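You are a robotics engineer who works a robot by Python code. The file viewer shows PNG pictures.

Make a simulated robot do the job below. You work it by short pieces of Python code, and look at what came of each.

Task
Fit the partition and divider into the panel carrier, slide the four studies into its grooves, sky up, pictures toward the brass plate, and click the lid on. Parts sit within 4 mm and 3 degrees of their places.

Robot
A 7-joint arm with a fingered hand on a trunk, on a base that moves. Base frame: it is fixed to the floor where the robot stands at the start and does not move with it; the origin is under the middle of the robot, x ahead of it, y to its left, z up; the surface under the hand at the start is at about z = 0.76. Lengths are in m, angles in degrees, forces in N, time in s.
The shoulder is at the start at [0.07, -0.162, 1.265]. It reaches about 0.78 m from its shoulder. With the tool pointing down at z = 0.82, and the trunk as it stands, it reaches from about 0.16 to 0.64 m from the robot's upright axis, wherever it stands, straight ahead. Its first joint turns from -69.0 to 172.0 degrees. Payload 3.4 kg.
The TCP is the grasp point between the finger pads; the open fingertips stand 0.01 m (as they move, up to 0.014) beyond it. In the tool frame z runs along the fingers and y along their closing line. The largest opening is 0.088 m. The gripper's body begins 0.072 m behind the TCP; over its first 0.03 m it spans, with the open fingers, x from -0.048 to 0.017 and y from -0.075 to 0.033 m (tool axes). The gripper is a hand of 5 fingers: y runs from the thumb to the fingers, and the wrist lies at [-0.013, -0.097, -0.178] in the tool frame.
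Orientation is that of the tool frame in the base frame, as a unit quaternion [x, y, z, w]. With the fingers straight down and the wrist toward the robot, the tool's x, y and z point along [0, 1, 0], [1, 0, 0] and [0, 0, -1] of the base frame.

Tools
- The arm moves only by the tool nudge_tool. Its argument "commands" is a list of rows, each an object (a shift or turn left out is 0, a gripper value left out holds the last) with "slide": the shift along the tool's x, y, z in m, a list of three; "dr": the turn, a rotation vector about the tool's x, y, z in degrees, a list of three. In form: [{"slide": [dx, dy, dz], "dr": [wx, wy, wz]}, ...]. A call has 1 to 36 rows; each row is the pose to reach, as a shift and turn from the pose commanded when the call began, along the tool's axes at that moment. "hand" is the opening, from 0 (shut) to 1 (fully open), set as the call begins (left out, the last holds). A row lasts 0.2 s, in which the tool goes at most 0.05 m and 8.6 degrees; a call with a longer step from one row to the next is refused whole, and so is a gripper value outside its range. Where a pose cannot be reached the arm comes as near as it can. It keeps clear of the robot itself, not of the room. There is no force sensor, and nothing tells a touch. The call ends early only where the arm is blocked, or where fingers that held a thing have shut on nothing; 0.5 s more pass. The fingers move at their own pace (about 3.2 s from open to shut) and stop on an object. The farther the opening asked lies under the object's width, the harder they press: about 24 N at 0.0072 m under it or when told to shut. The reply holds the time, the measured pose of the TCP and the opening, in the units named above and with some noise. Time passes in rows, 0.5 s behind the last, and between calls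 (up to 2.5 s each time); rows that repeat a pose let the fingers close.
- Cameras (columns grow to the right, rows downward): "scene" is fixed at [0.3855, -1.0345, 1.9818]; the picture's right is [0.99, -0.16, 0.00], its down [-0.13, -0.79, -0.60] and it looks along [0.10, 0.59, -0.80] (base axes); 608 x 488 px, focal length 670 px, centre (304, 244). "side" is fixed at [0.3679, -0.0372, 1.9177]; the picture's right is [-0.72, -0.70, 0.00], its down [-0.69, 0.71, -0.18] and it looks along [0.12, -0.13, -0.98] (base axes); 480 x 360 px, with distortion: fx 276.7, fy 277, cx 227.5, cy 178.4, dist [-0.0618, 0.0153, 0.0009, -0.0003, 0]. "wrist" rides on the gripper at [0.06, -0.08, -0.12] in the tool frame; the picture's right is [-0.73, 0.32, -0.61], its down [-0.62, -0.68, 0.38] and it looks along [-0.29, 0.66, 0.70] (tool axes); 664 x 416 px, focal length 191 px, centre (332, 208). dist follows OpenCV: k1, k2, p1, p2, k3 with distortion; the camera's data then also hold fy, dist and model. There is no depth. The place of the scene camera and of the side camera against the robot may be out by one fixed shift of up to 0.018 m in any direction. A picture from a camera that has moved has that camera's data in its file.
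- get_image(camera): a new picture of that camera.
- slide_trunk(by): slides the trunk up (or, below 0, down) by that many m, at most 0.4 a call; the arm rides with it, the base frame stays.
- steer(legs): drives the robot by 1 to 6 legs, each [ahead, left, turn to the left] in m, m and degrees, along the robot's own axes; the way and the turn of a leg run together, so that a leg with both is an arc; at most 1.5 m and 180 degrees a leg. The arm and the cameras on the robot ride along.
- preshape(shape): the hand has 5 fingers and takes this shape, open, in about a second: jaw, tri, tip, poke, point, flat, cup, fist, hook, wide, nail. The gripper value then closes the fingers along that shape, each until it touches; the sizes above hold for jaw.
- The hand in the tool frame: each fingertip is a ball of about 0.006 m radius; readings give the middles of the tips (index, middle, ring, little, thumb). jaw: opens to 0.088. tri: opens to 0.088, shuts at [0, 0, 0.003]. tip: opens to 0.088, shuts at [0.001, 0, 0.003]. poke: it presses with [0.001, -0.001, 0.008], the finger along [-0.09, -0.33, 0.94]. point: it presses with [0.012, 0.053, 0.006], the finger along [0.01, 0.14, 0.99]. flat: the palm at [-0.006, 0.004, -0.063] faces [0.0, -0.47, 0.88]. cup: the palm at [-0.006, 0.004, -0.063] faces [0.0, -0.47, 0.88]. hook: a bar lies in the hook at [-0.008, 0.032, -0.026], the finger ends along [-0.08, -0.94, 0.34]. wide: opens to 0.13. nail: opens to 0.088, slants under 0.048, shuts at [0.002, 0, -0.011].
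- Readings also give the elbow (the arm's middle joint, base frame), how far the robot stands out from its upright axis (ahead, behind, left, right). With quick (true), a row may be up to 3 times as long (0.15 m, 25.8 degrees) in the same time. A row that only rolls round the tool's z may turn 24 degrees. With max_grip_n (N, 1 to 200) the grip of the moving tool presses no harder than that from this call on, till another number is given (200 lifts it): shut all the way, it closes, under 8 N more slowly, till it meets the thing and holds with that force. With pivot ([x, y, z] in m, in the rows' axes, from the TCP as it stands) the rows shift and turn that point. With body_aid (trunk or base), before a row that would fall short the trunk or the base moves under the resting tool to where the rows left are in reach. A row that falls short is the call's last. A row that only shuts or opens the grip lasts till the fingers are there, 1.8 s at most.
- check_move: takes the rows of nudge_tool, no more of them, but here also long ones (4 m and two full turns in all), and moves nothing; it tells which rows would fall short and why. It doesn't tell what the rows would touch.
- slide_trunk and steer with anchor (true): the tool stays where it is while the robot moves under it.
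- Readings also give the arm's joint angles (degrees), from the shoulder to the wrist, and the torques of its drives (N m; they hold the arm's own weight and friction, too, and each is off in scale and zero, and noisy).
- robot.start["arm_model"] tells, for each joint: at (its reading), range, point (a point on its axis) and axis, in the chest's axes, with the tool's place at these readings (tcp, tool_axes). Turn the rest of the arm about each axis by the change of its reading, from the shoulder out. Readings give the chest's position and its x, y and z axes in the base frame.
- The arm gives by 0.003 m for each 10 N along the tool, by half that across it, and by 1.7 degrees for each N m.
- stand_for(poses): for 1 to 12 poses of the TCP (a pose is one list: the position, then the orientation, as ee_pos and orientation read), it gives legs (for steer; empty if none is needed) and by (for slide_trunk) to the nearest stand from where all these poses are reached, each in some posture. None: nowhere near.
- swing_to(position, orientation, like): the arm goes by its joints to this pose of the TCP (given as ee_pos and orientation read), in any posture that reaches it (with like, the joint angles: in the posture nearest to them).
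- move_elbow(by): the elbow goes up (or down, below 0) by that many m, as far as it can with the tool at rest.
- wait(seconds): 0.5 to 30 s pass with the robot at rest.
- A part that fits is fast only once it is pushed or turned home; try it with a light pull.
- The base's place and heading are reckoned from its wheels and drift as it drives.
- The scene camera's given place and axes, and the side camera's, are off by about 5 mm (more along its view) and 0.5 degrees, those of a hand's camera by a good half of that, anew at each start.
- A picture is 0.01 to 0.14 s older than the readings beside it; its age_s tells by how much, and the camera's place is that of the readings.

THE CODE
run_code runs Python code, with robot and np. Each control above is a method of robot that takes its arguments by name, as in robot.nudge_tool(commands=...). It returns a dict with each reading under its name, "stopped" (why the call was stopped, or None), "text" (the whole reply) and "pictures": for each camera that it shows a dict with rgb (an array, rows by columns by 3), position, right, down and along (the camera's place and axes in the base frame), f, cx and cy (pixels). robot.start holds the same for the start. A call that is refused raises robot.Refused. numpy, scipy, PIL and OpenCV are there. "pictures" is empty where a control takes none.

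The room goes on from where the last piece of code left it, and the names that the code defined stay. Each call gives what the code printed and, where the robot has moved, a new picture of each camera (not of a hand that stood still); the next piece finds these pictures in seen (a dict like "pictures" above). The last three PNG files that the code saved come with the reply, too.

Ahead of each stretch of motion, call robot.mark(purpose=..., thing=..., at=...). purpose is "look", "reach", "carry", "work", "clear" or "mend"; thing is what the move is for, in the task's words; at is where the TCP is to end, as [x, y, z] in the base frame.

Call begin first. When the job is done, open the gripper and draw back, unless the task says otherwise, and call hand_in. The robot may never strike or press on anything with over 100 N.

Request:
begin()

```text
The code runs in /workdir/runs/start0.
t: 0.0
ee_pos: [0.2688, -0.4403, 1.0832]
orientation: [0.708, 0.707, 0.0, 0.0]
width: 0.0876
shape: jaw
fingertips: [[0.0059, 0.0493, 0.0017], [-0.009, 0.0496, 0.003], [-0.0228, 0.0502, 0.0008], [-0.036, 0.0482, -0.016], [-0.0003, -0.0498, 0.0013]]
joint angles: [68.8, 127.0, -82.2, 127.4, 93.6, -38.0, 1.2]
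joint torques: [-1.66, 3.74, 4.52, -0.82, 0.0, 0.52, 0.03]
elbow: [-0.0809, -0.4269, 1.329]
trunk travel left (down, up): [-0.752, 0.188]
robot x, y, heading: [0.0023, 0.0036, -0.1]
stands out: [0.332, 0.261, 0.261, 0.507]
chest position: [-0.0014, -0.0037, 1.2647]
chest axes: [[1.0, 0.0, 0.0007], [0.0, 1.0, 0.0024], [-0.0007, -0.0024, 1.0]]
at 0 s; pictures: scene, wrist, side
```

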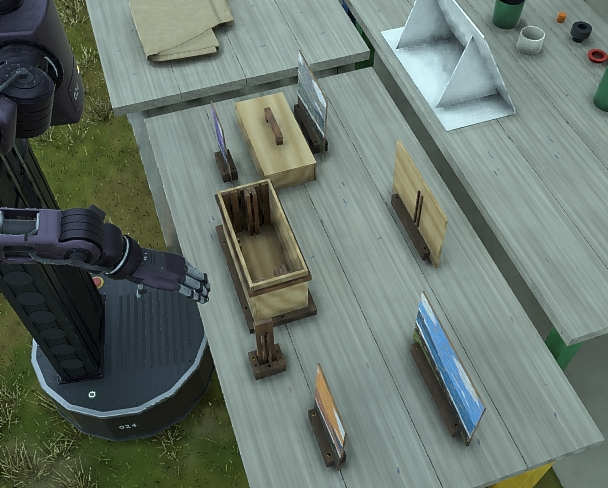

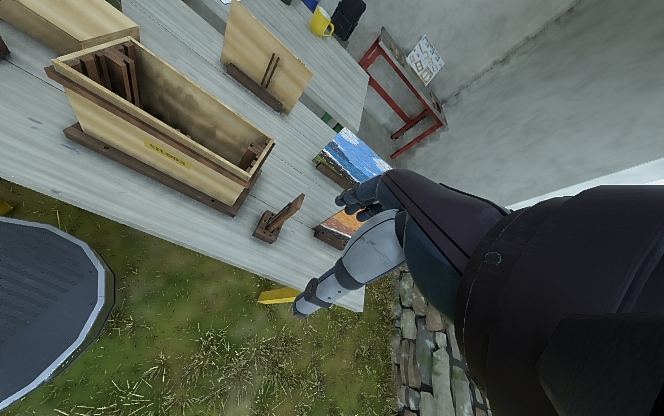

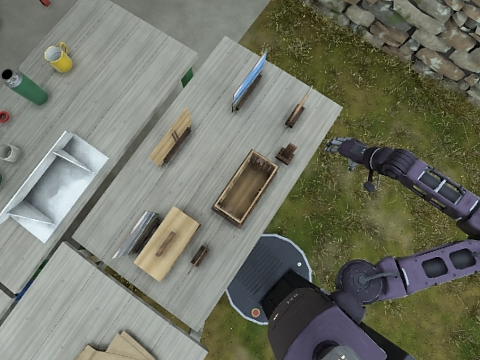

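```python
from PIL import Image
import cv2, json
print(robot.start.keys())
for k,v in robot.start.items():
    if k not in ('pictures',): print(k, v)
P=robot.start['pictures']
for n,p in P.items():
    print(n,{k:v for k,v in p.items() if k!='rgb'})
def crop(p,box,s,name,interp=cv2.INTER_CUBIC):
    x0,y0,x1,y1=box
    im=p['rgb'][y0:y1,x0:x1]
    im=cv2.resize(im,None,fx=s,fy=s,interpolation=interp)
    Image.fromarray(im).save(name)
crop(P['scene'],(190,160,350,400),5,'a.png')
crop(P['wrist'],(20,0,400,280),3,'b.png')
crop(P['side'],(90,40,330,300),4,'c.png')
```

```text
dict_keys(['stopped', 'text', 't', 'ee_pos', 'orientation', 'width', 'shape', 'fingertips', 'joint angles', 'joint torques', 'elbow', 'trunk travel left (down, up)', 'robot x, y, heading', 'stands out', 'chest position', 'chest axes', 'pictures', 'arm_model'])
stopped None
text t: 0.0
ee_pos: [0.2688, -0.4403, 1.0832]
orientation: [0.708, 0.707, 0.0, 0.0]
width: 0.0876
shape: jaw
fingertips: [[0.0059, 0.0493, 0.0017], [-0.009, 0.0496, 0.003], [-0.0228, 0.0502, 0.0008], [-0.036, 0.0482, -0.016], [-0.0003, -0.0498, 0.0013]]
joint angles: [68.8, 127.0, -82.2, 127.4, 93.6, -38.0, 1.2]
joint torques: [-1.66, 3.74, 4.52, -0.82, 0.0, 0.52, 0.03]
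elbow: [-0.0809, -0.4269, 1.329]
trunk travel left (down, up): [-0.752, 0.188]
robot x, y, heading: [0.0023, 0.0036, -0.1]
stands out: [0.332, 0.261, 0.261, 0.507]
chest position: [-0.0014, -0.0037, 1.2647]
chest axes: [[1.0, 0.0, 0.0007], [0.0, 1.0, 0.0024], [-0.0007, -0.0024, 1.0]]
t 0.0
ee_pos [0.2688, -0.4403, 1.0832]
orientation [0.708, 0.707, 0.0, 0.0]
width 0.0876
shape jaw
fingertips [[0.0059, 0.0493, 0.0017], [-0.009, 0.0496, 0.003], [-0.0228, 0.0502, 0.0008], [-0.036, 0.0482, -0.016], [-0.0003, -0.0498, 0.0013]]
joint angles [68.8, 127.0, -82.2, 127.4, 93.6, -38.0, 1.2]
joint torques [-1.66, 3.74, 4.52, -0.82, 0.0, 0.52, 0.03]
elbow [-0.0809, -0.4269, 1.329]
trunk travel left (down, up) [-0.752, 0.188]
robot x, y, heading [0.0023, 0.0036, -0.1]
stands out [0.332, 0.261, 0.261, 0.507]
chest position [-0.0014, -0.0037, 1.2647]
chest axes [[1.0, 0.0, 0.0007], [0.0, 1.0, 0.0024], [-0.0007, -0.0024, 1.0]]
arm_model {'at': [68.78, 126.96, -82.22, 127.41, 93.64, -37.96, 1.16], 'range': [[-66.0, 170.0], [-23.0, 147.0], [-147.0, 147.0], [2.0, 144.0], [-164.0, 164.0], [-81.0, 81.0], [-172.0, 172.0]], 'point': [[0.0709, -0.092, 0.0002], [0.0709, -0.1586, 0.0003], [0.019, -0.2326, 0.0207], [-0.0797, -0.4223, 0.0637], [0.0019, -0.4497, 0.0442], [0.1732, -0.4477, -0.002], [0.2063, -0.4479, -0.046]], 'axis': [[0.0, -1.0, 0.0024], [-0.3627, -0.0023, -0.9319], [-0.5603, -0.7986, 0.22], [0.2586, 0.0837, 0.9624], [0.9654, 0.0117, -0.2604], [0.0165, -0.9997, 0.0165], [0.6012, -0.0032, -0.7991]], 'slides': [False, False, False, False, False, False, False], 'tcp': [0.27, -0.4358, -0.18], 'tool_axes': [[-0.0004, 1.0, -0.0043], [1.0, 0.0004, -0.0008], [-0.0008, -0.0043, -1.0]]}
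scene {'position': array([ 0.3855, -1.0345,  1.9818]), 'right': array([ 0.9874, -0.1585,  0.    ]), 'down': array([-0.1267, -0.7892, -0.6009]), 'along': array([ 0.0952,  0.5933, -0.7994]), 'f': 670.4, 'cx': 304.0, 'cy': 244.0, 'age_s': 0.085}
wrist {'position': array([ 0.1893, -0.3807,  1.204 ]), 'right': array([ 0.3218, -0.7253,  0.6087]), 'down': array([-0.6807, -0.624 , -0.3837]), 'along': array([ 0.6582, -0.2908, -0.6944]), 'f': 190.7, 'cx': 332.0, 'cy': 208.0, 'age_s': 0.022}
side {'position': array([ 0.3679, -0.0372,  1.9177]), 'right': array([-0.7163, -0.6978,  0.    ]), 'down': array([-0.6869,  0.7051, -0.176 ]), 'along': array([ 0.1228, -0.1261, -0.9844]), 'f': 276.7, 'cx': 227.5, 'cy': 178.4, 'fy': 277.0, 'dist': array([-0.0618,  0.0153,  0.0009, -0.0003,  0.    ]), 'model': 'radial', 'age_s': 0.09}
at 0 s; pictures: a.png, b.png, c.png
```

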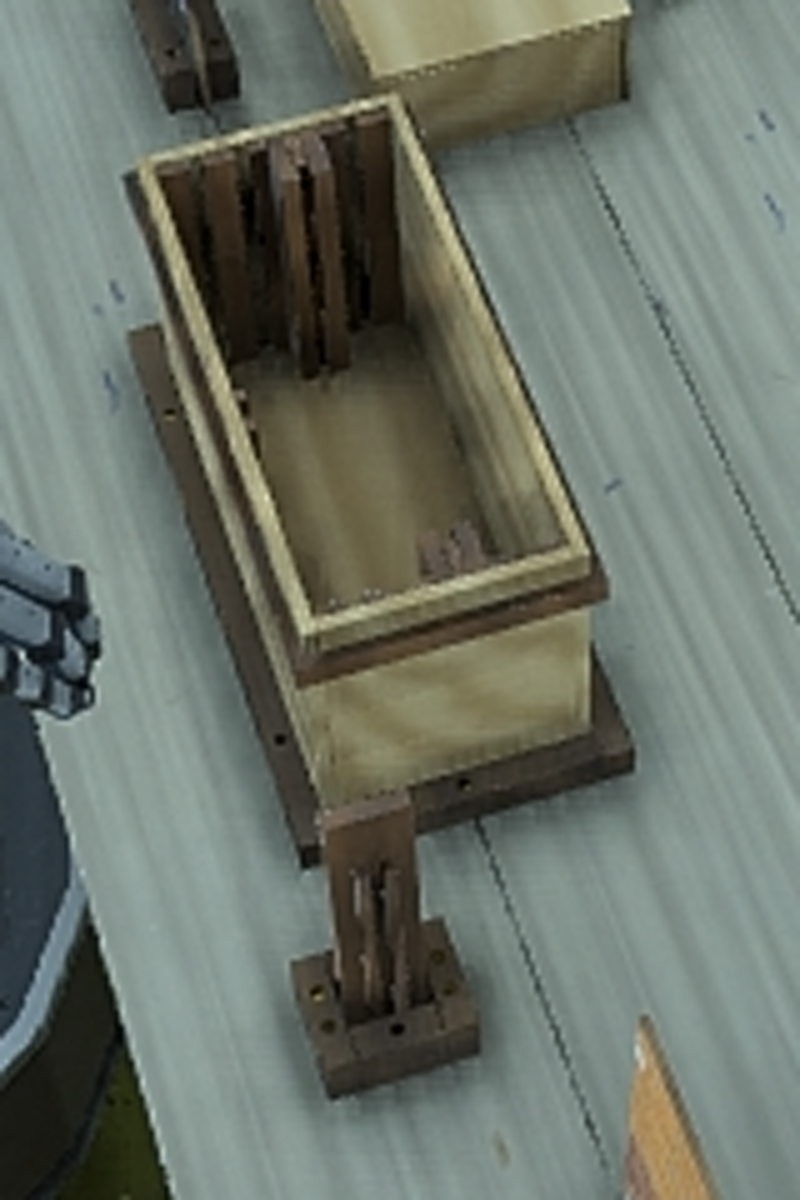

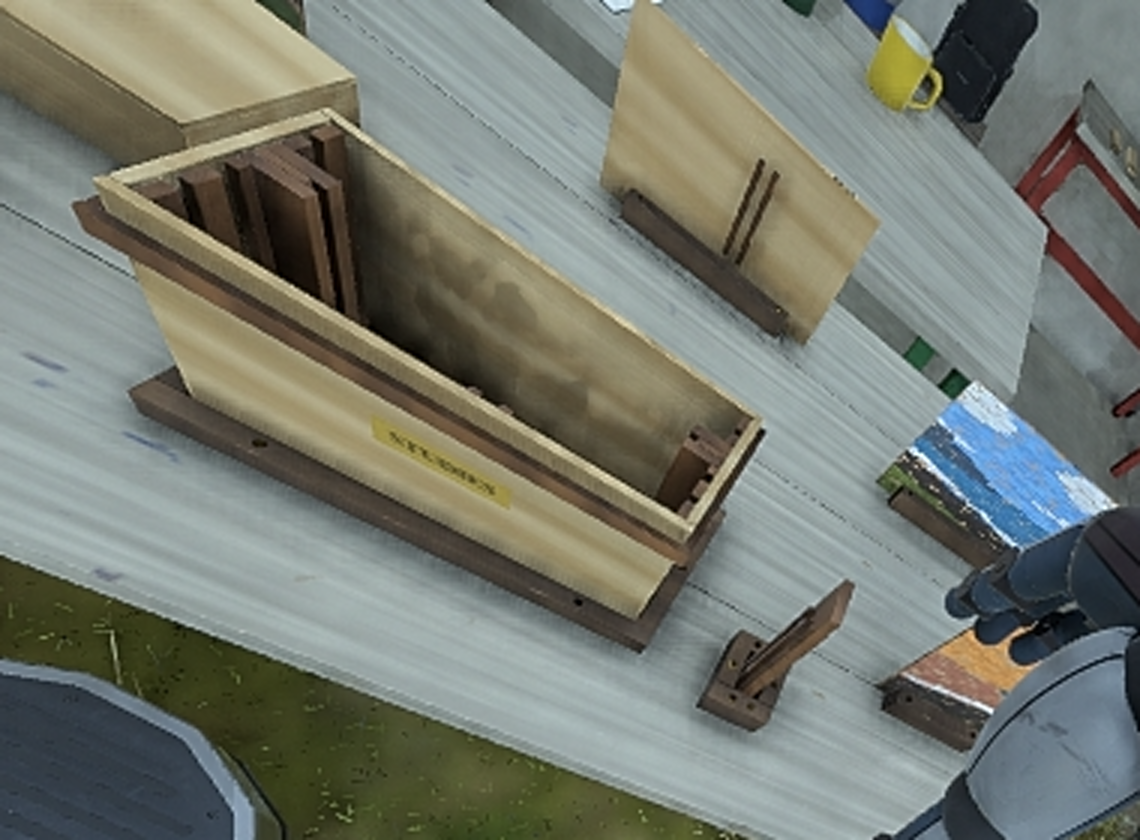

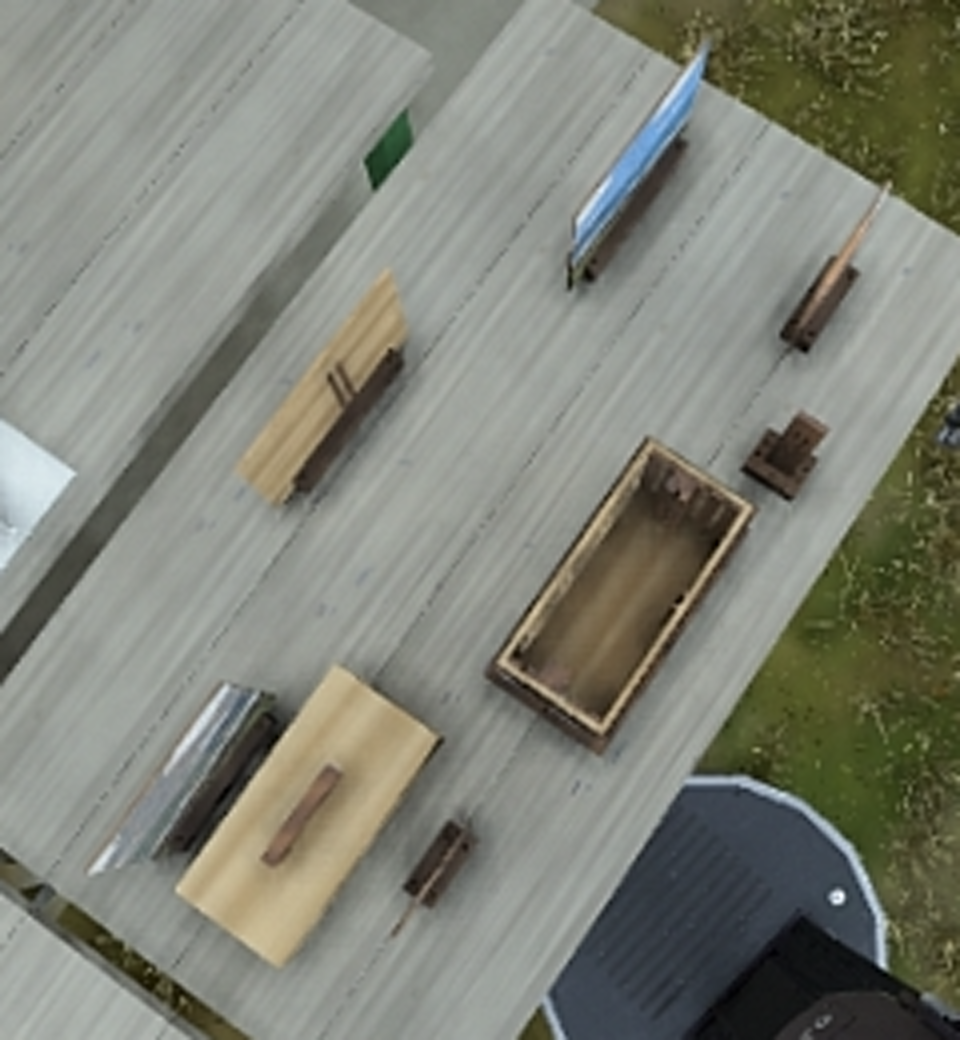

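```python
r=robot.get_image(camera='scene')
print(r.keys(), r['text'])
def grab(cam,n=8):
    ims=[];p=None
    for i in range(n):
        r=robot.get_image(camera=cam); p=r['pictures'][cam]; ims.append(p['rgb'].astype(np.float32))
    q=dict(p); q['rgb']=np.clip(np.mean(ims,0)+.5,0,255).astype(np.uint8); q['std']=np.std(ims,0).mean(); q['t']=r.get('t')
    return q
S0={c:grab(c,8) for c in ('scene','side','wrist')}
print([ (S0[c]['std'],S0[c]['t']) for c in S0])
def crop(p,box,s,name,gamma=1.0,interp=cv2.INTER_CUBIC,grid=True,pts=None,lines=None):
    x0,y0,x1,y1=box
    im=p['rgb'][y0:y1,x0:x1]
    im=(255*(im/255.)**gamma).astype(np.uint8)
    im=np.ascontiguousarray(cv2.resize(im,None,fx=s,fy=s,interpolation=interp))
    f=lambda u,v:(int(round(((u-x0+.5)*s-.5)*16)),int(round(((v-y0+.5)*s-.5)*16)))
    if grid:
        st=10 if s>=5 else 20
        for u in range((x0//st+1)*st,x1,st):
            X=int((u-x0+.5)*s); cv2.line(im,(X,0),(X,8),(255,255,0),1); cv2.putText(im,str(u),(X-12,20),0,.38,(255,255,0),1)
        for v in range((y0//st+1)*st,y1,st):
            Y=int((v-y0+.5)*s); cv2.line(im,(0,Y),(8,Y),(255,255,0),1); cv2.putText(im,str(v),(10,Y+4),0,.38,(255,255,0),1)
    if lines is not None:
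        for l in lines:
            a,b=l[0],l[1]; col=l[2] if len(l)>2 else (255,0,0)
            if max(np.abs(a).max(),np.abs(b).max())<5000: cv2.line(im,f(*a),f(*b),col,1,cv2.LINE_AA,4)
    if pts is not None:
        for a in pts: cv2.circle(im,f(*a),40,(255,0,0),1,cv2.LINE_AA,4)
    Image.fromarray(im).save(name)
crop(S0['scene'],(200,40,340,200),6,'a.png',.8)
crop(S0['scene'],(290,270,500,480),5,'b.png',.8)
crop(S0['scene'],(370,130,470,280),7,'c.png',.8)
```

```text
dict_keys(['stopped', 'text', 'taken', 'pictures']) taken
[(np.float32(0.6900706), None), (np.float32(0.6935895), None), (np.float32(3.3852775), None)]
at 0 s; pictures: a.png, b.png, c.png
```

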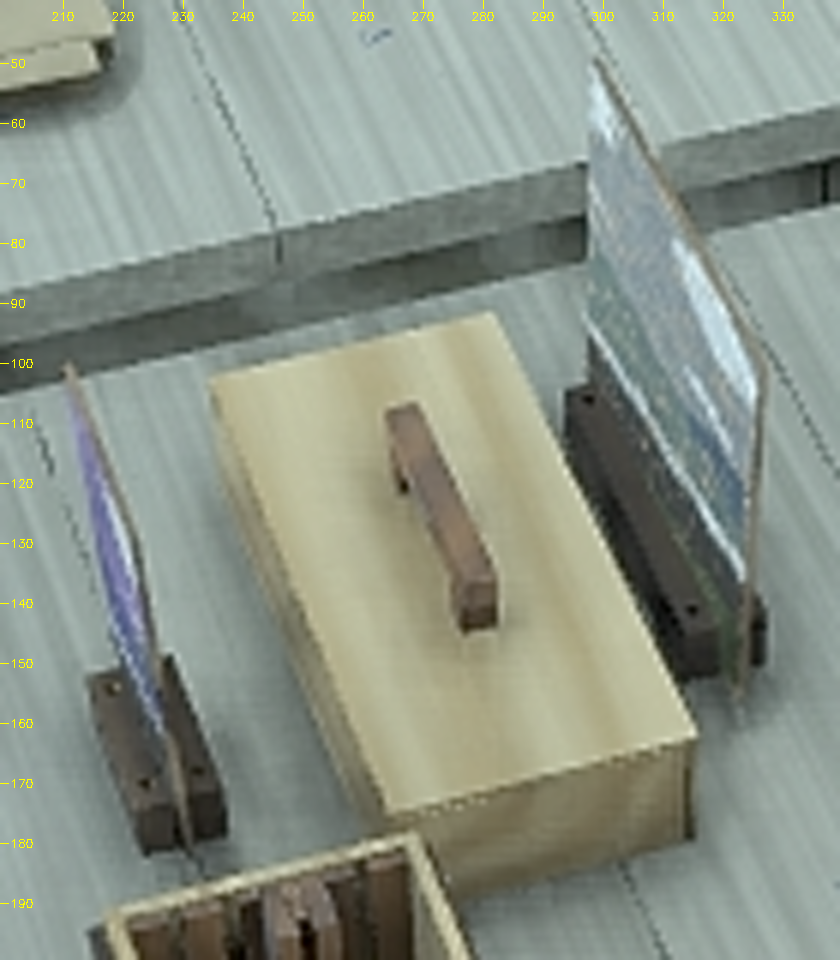

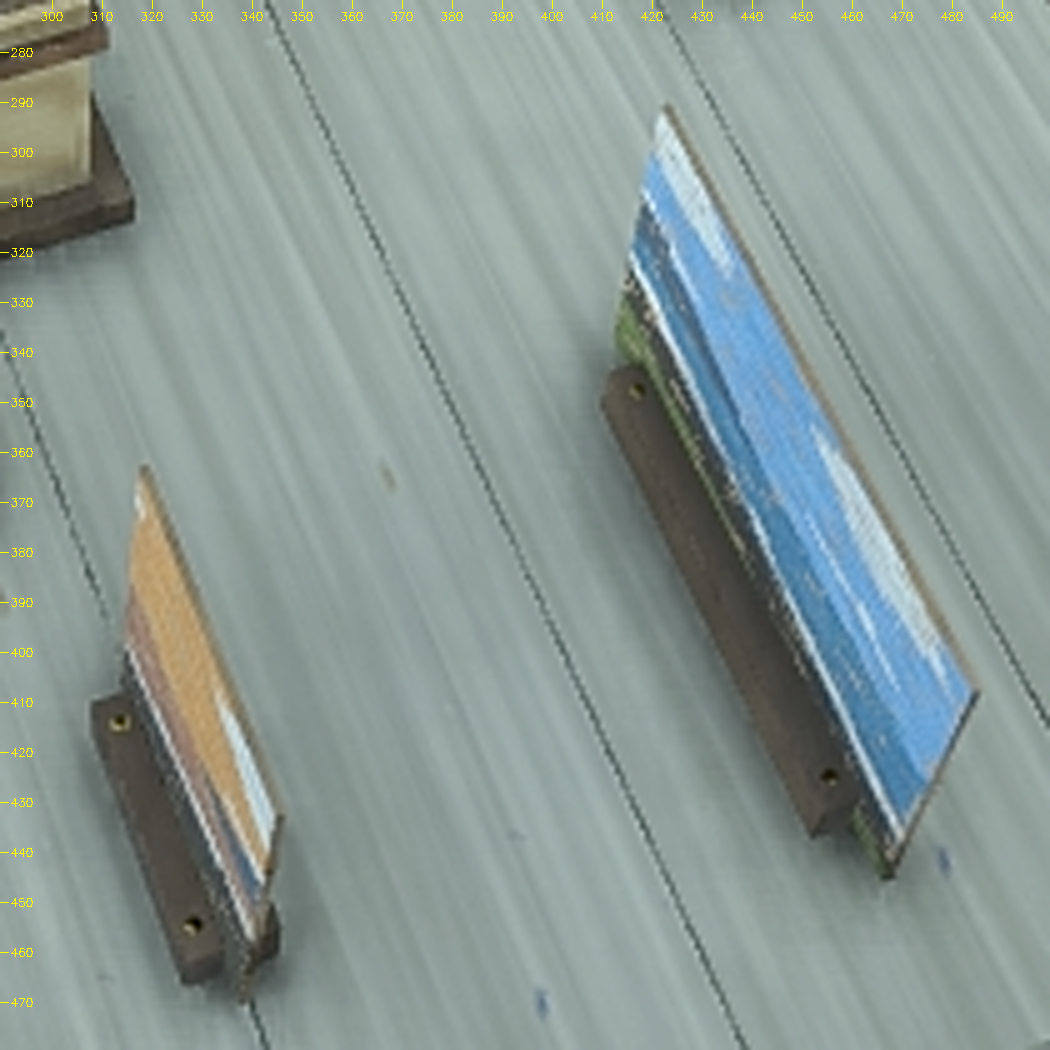

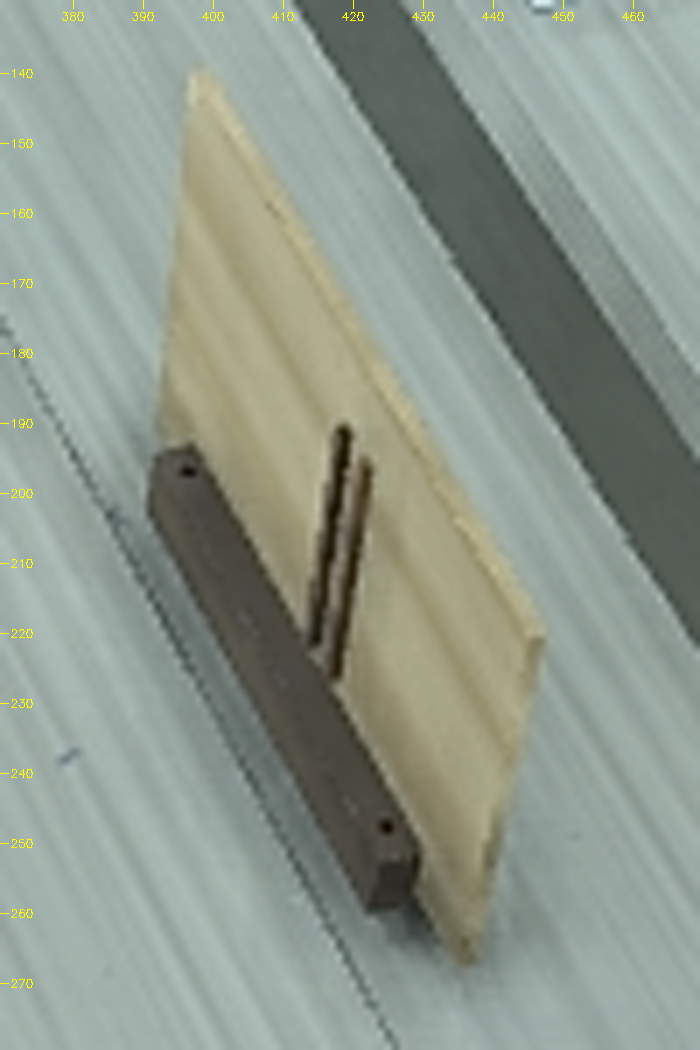

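```python
crop(S0['scene'],(205,170,325,385),6,'a.png',.7)
crop(S0['wrist'],(35,25,185,145),8,'b.png',.65)
crop(S0['wrist'],(150,110,330,255),7,'c.png',.65)
```

```text
at 0 s; pictures: a.png, b.png, c.png
```

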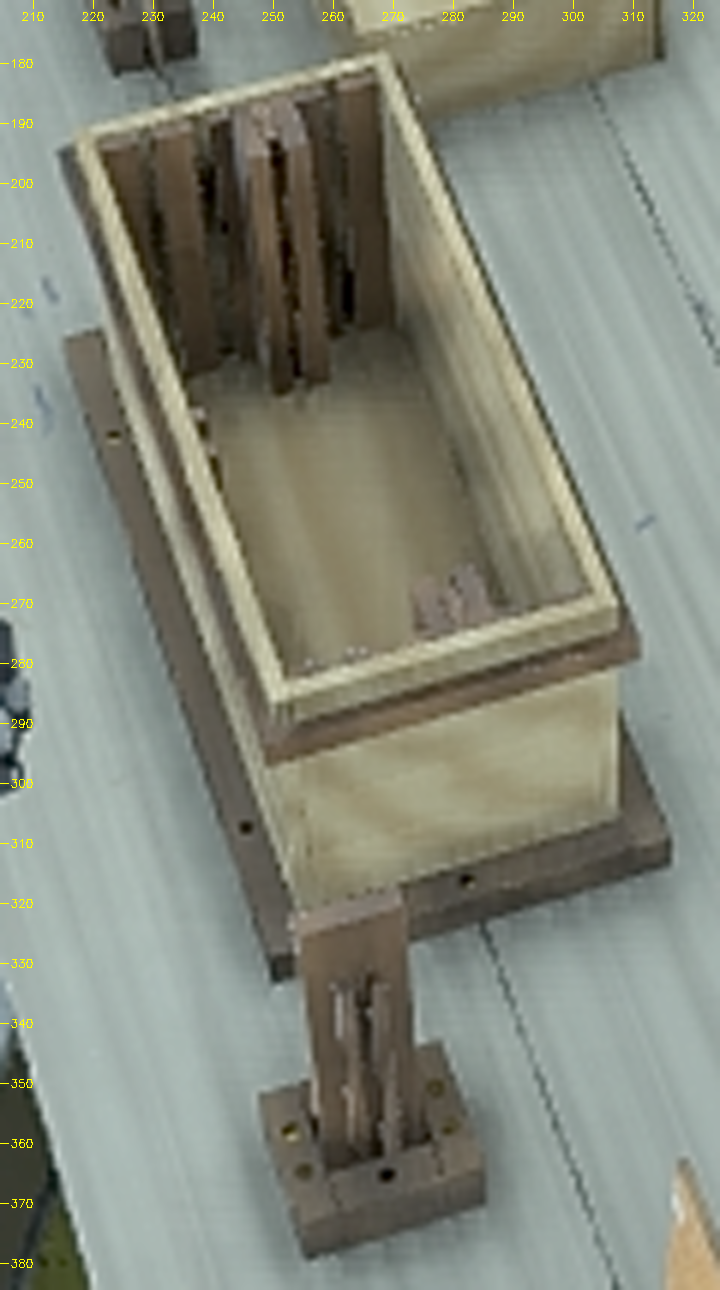

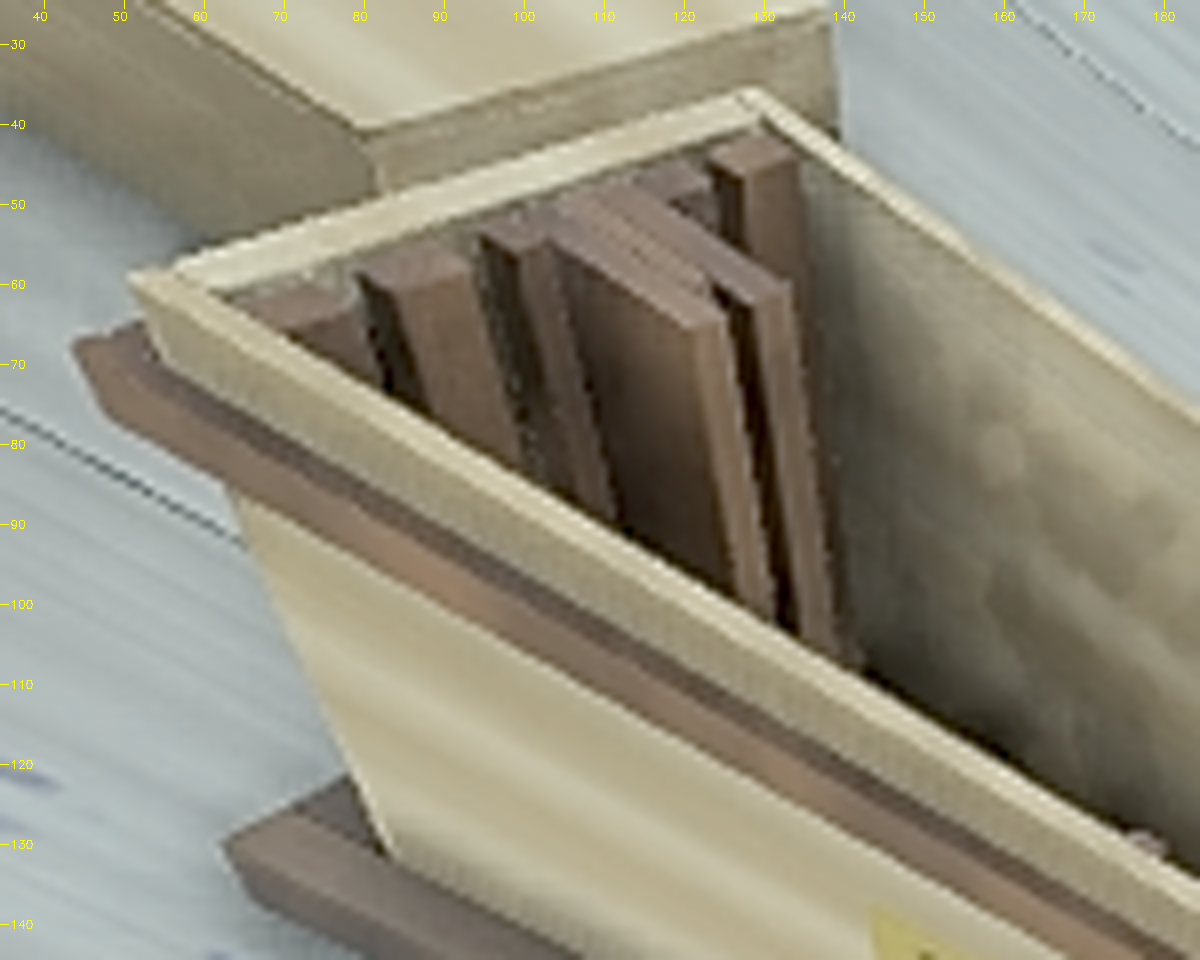

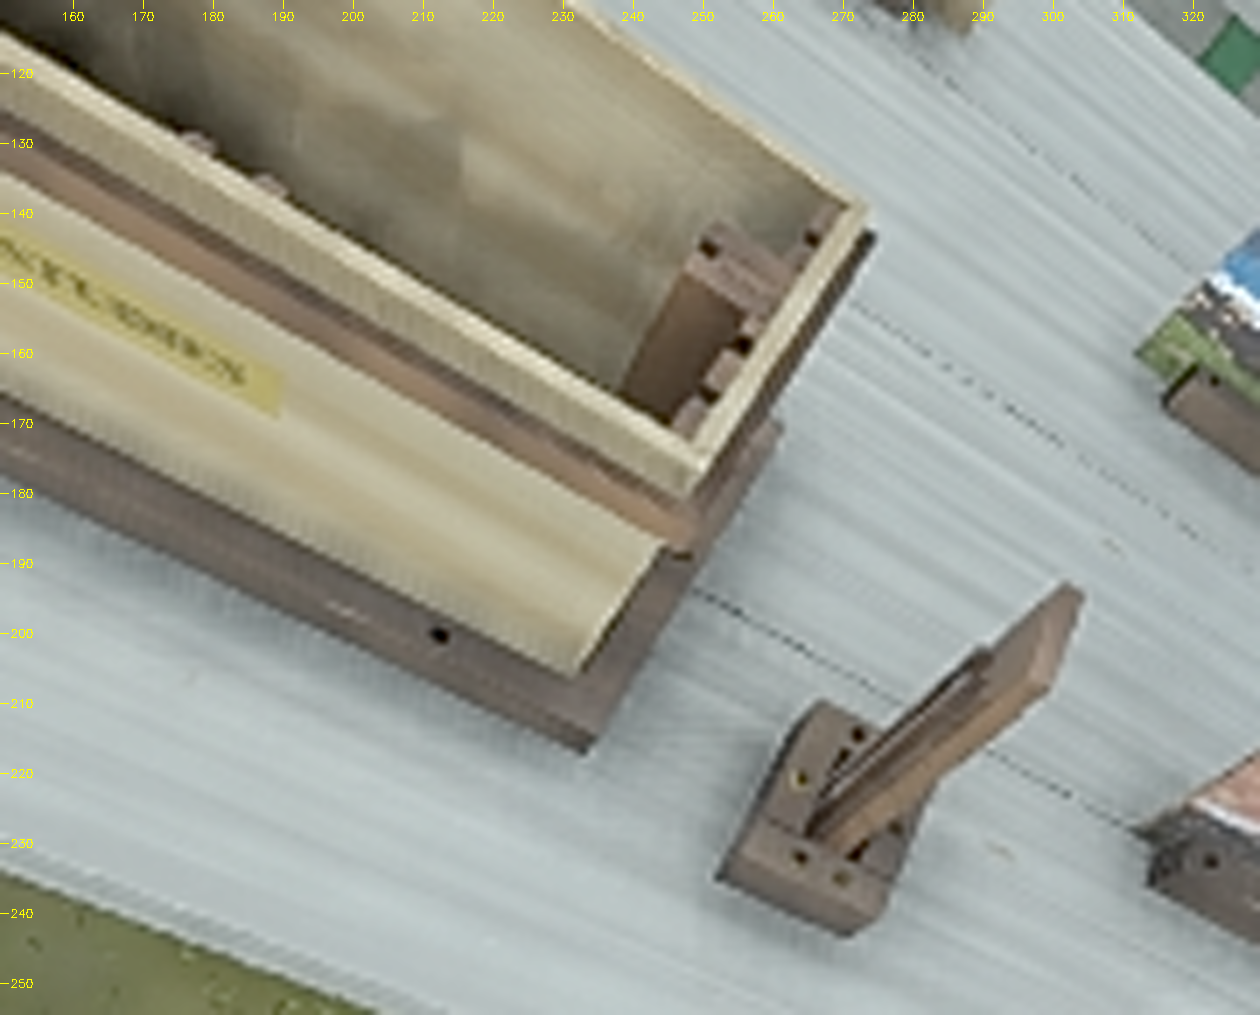

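```python
from scipy.spatial.transform import Rotation as Rot
from scipy.optimize import least_squares
np.set_printoptions(precision=4,suppress=True,linewidth=150)
def camR(p):
    R=np.array([p['right'],p['down'],p['along']]).T
    U,_,Vt=np.linalg.svd(R); return U@Vt
def proj(p,X):
    X=np.atleast_2d(np.array(X,float)); c=(X-p['position'])@camR(p)
    x=c[:,0]/c[:,2]; y=c[:,1]/c[:,2]
    if p.get('dist') is not None:
        k1,k2,p1,p2,k3=p['dist']; r2=x*x+y*y; k=1+k1*r2+k2*r2**2+k3*r2**3
        x,y=x*k+2*p1*x*y+p2*(r2+2*x*x), y*k+p1*(r2+2*y*y)+2*p2*x*y
    return np.c_[p['f']*x+p['cx']-.5,p.get('fy',p['f'])*y+p['cy']-.5]
def ray(p,uv):
    x=(uv[0]+.5-p['cx'])/p['f']; y=(uv[1]+.5-p['cy'])/p.get('fy',p['f'])
    if p.get('dist') is not None:
        x,y=cv2.undistortPoints(np.array([[[x,y]]],float),np.eye(3),np.array(p['dist'],float))[0,0]
    d=camR(p)@np.array([x,y,1.]); return d/np.linalg.norm(d)
def onz(p,uv,z):
    d=ray(p,uv); return p['position']+d*(z-p['position'][2])/d[2]
def tri(obs):
    A=np.zeros((3,3));b=np.zeros(3)
    for p,uv in obs:
        d=ray(p,uv);M=np.eye(3)-np.outer(d,d);A+=M;b+=M@p['position']
    X=np.linalg.solve(A,b)
    return X,[np.round(proj(p,X)[0]-uv,1) for p,uv in obs]
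sc,sd,w0=S0['scene'],S0['side'],S0['wrist']
C={'A':[(217.2,191.5),(240.5,223.3),(50.5,59.1)],'B':[(269.2,178.2),(213.8,204.5),(128.5,35.1)],'C':[(307.3,269.5),(252,148.8),(273.6,138.6)],'D':[(250.5,286.2),(278,166.5),(249.8,177.4)]}
for k,v in C.items():
    print(k,tri([(sc,v[0]),(sd,v[1])]),tri([(sc,v[0]),(w0,v[2])]),tri([(sd,v[1]),(w0,v[2])]),sep='\n  ')
crop(sd,(195,130,305,240),10,'a.png',.7)
crop(sd,(100,195,220,295),10,'b.png',.7)
crop(sd,(140,40,320,175),7,'c.png',.7)
```

```text
A
  (array([ 0.3488, -0.081 ,  0.9185]), [array([-2.6,  0.3]), array([-1.1, -1.1])])
  (array([ 0.3549, -0.0809,  0.9075]), [array([0.8, 3.3]), array([-7.6, -7.4])])
  (array([ 0.3488, -0.0849,  0.9047]), [array([-0.5, -1.8]), array([-9.5, -1.5])])
B
  (array([ 0.463 , -0.0621,  0.9193]), [array([-2. ,  0.4]), array([-0.9, -0.8])])
  (array([ 0.4685, -0.0614,  0.9091]), [array([0.7, 3. ]), array([-4.2, -5.7])])
  (array([ 0.4636, -0.0655,  0.9062]), [array([-0.2, -1.3]), array([-4.4, -1.2])])
C
  (array([ 0.5059, -0.3095,  0.9196]), [array([-1.7,  0.4]), array([-0.7, -0.6])])
  (array([ 0.5067, -0.3154,  0.9182]), [array([-0.8,  3.2]), array([-0.6, -3.3])])
  (array([ 0.5058, -0.3159,  0.9104]), [array([ 0.3, -1.1]), array([-2.2, -0.5])])
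D
  (array([ 0.3921, -0.3282,  0.9168]), [array([-2.6,  0.4]), array([-1. , -0.9])])
  (array([ 0.3933, -0.3382,  0.9216]), [array([-1.5,  3.3]), array([-0.5, -4.1])])
  (array([ 0.3909, -0.3364,  0.91  ]), [array([ 0.4, -1.8]), array([-4.4, -0.5])])
at 0 s; pictures: a.png, b.png, c.png
```

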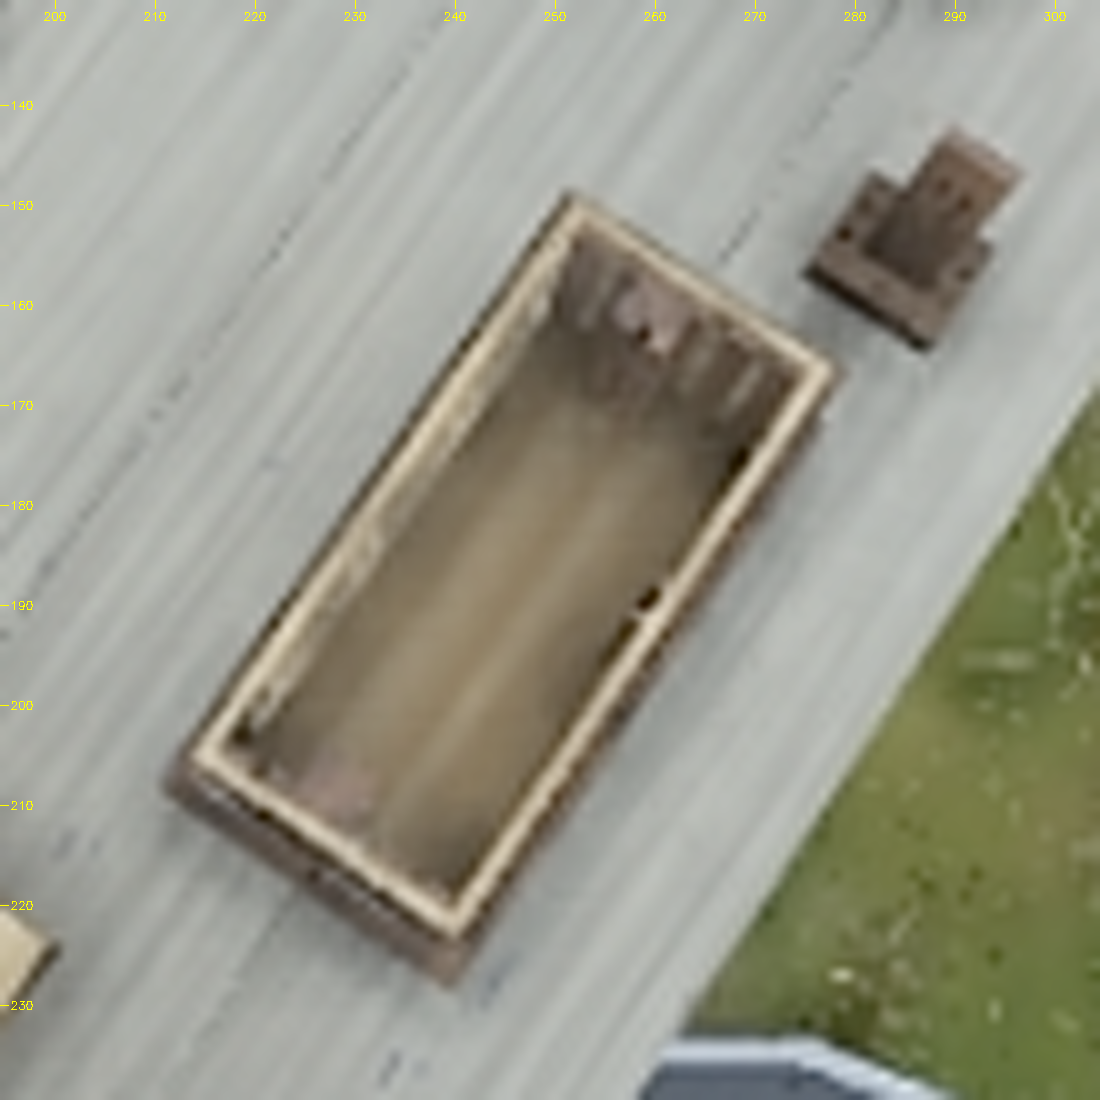

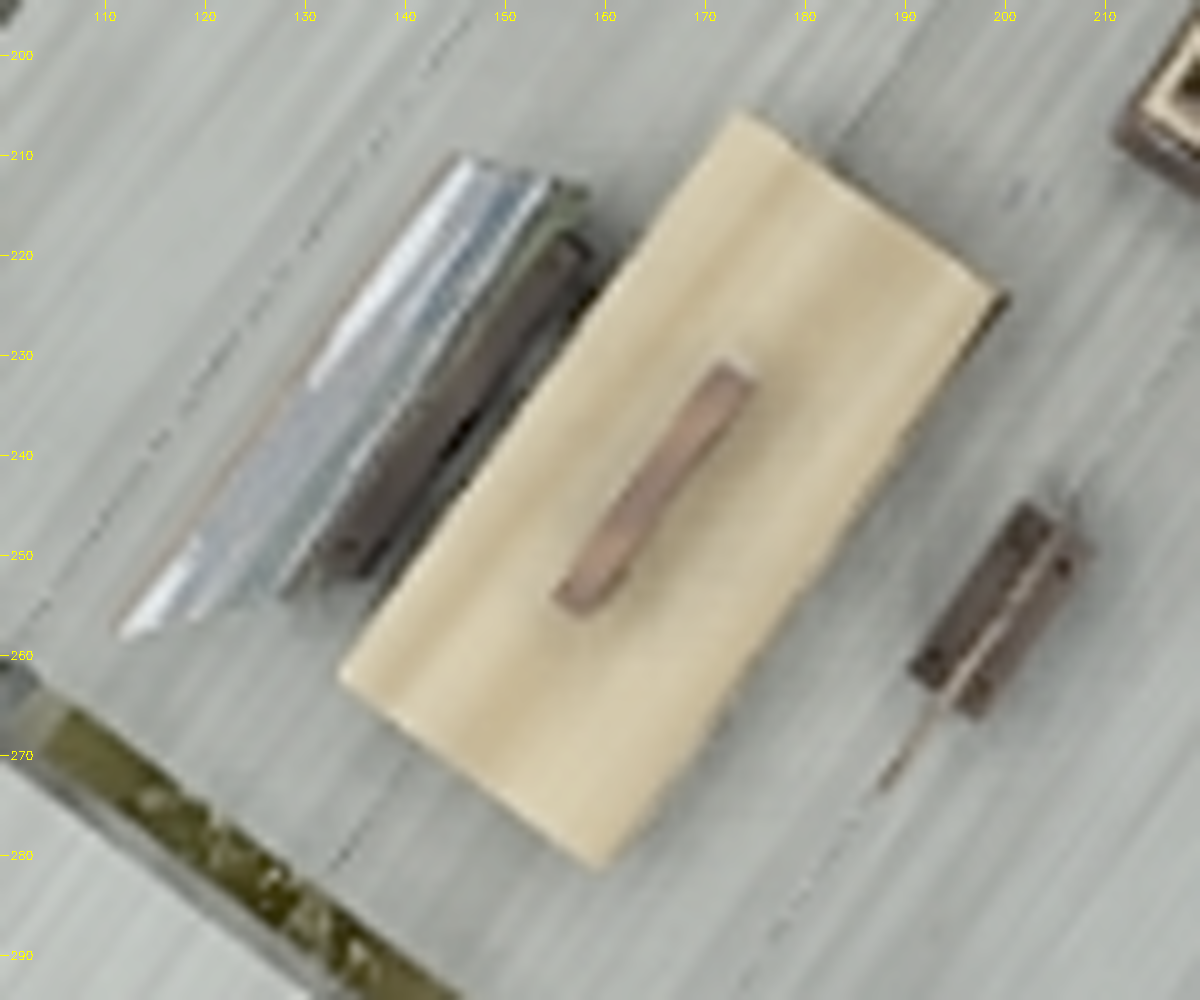

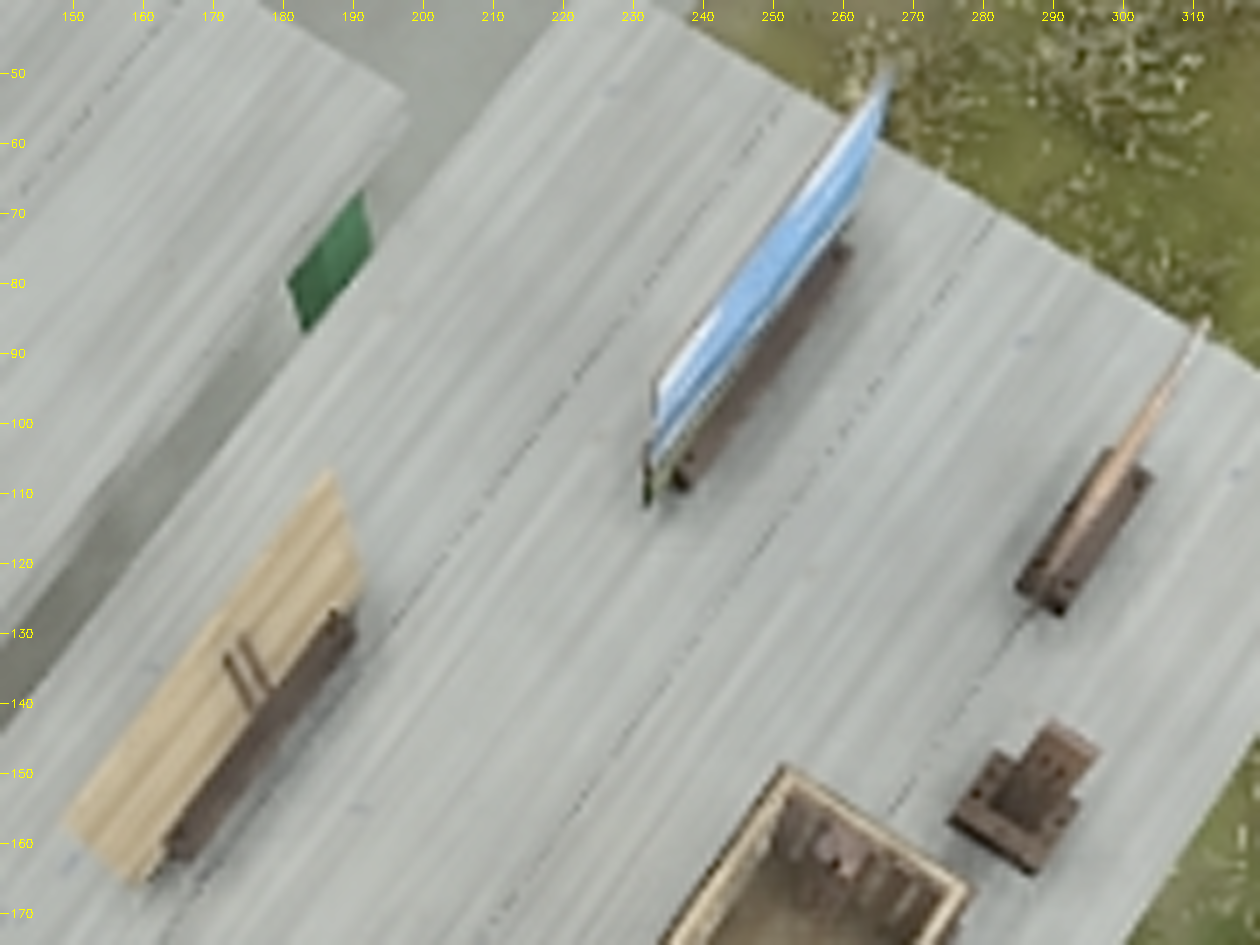

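```python
crop(w0,(205,0,335,125),8,'a.png',.8)
crop(w0,(285,115,425,325),6,'b.png',.7)
crop(w0,(0,0,200,200),6,'c.png',.7)
```

```text
at 0 s; pictures: a.png, b.png, c.png
```

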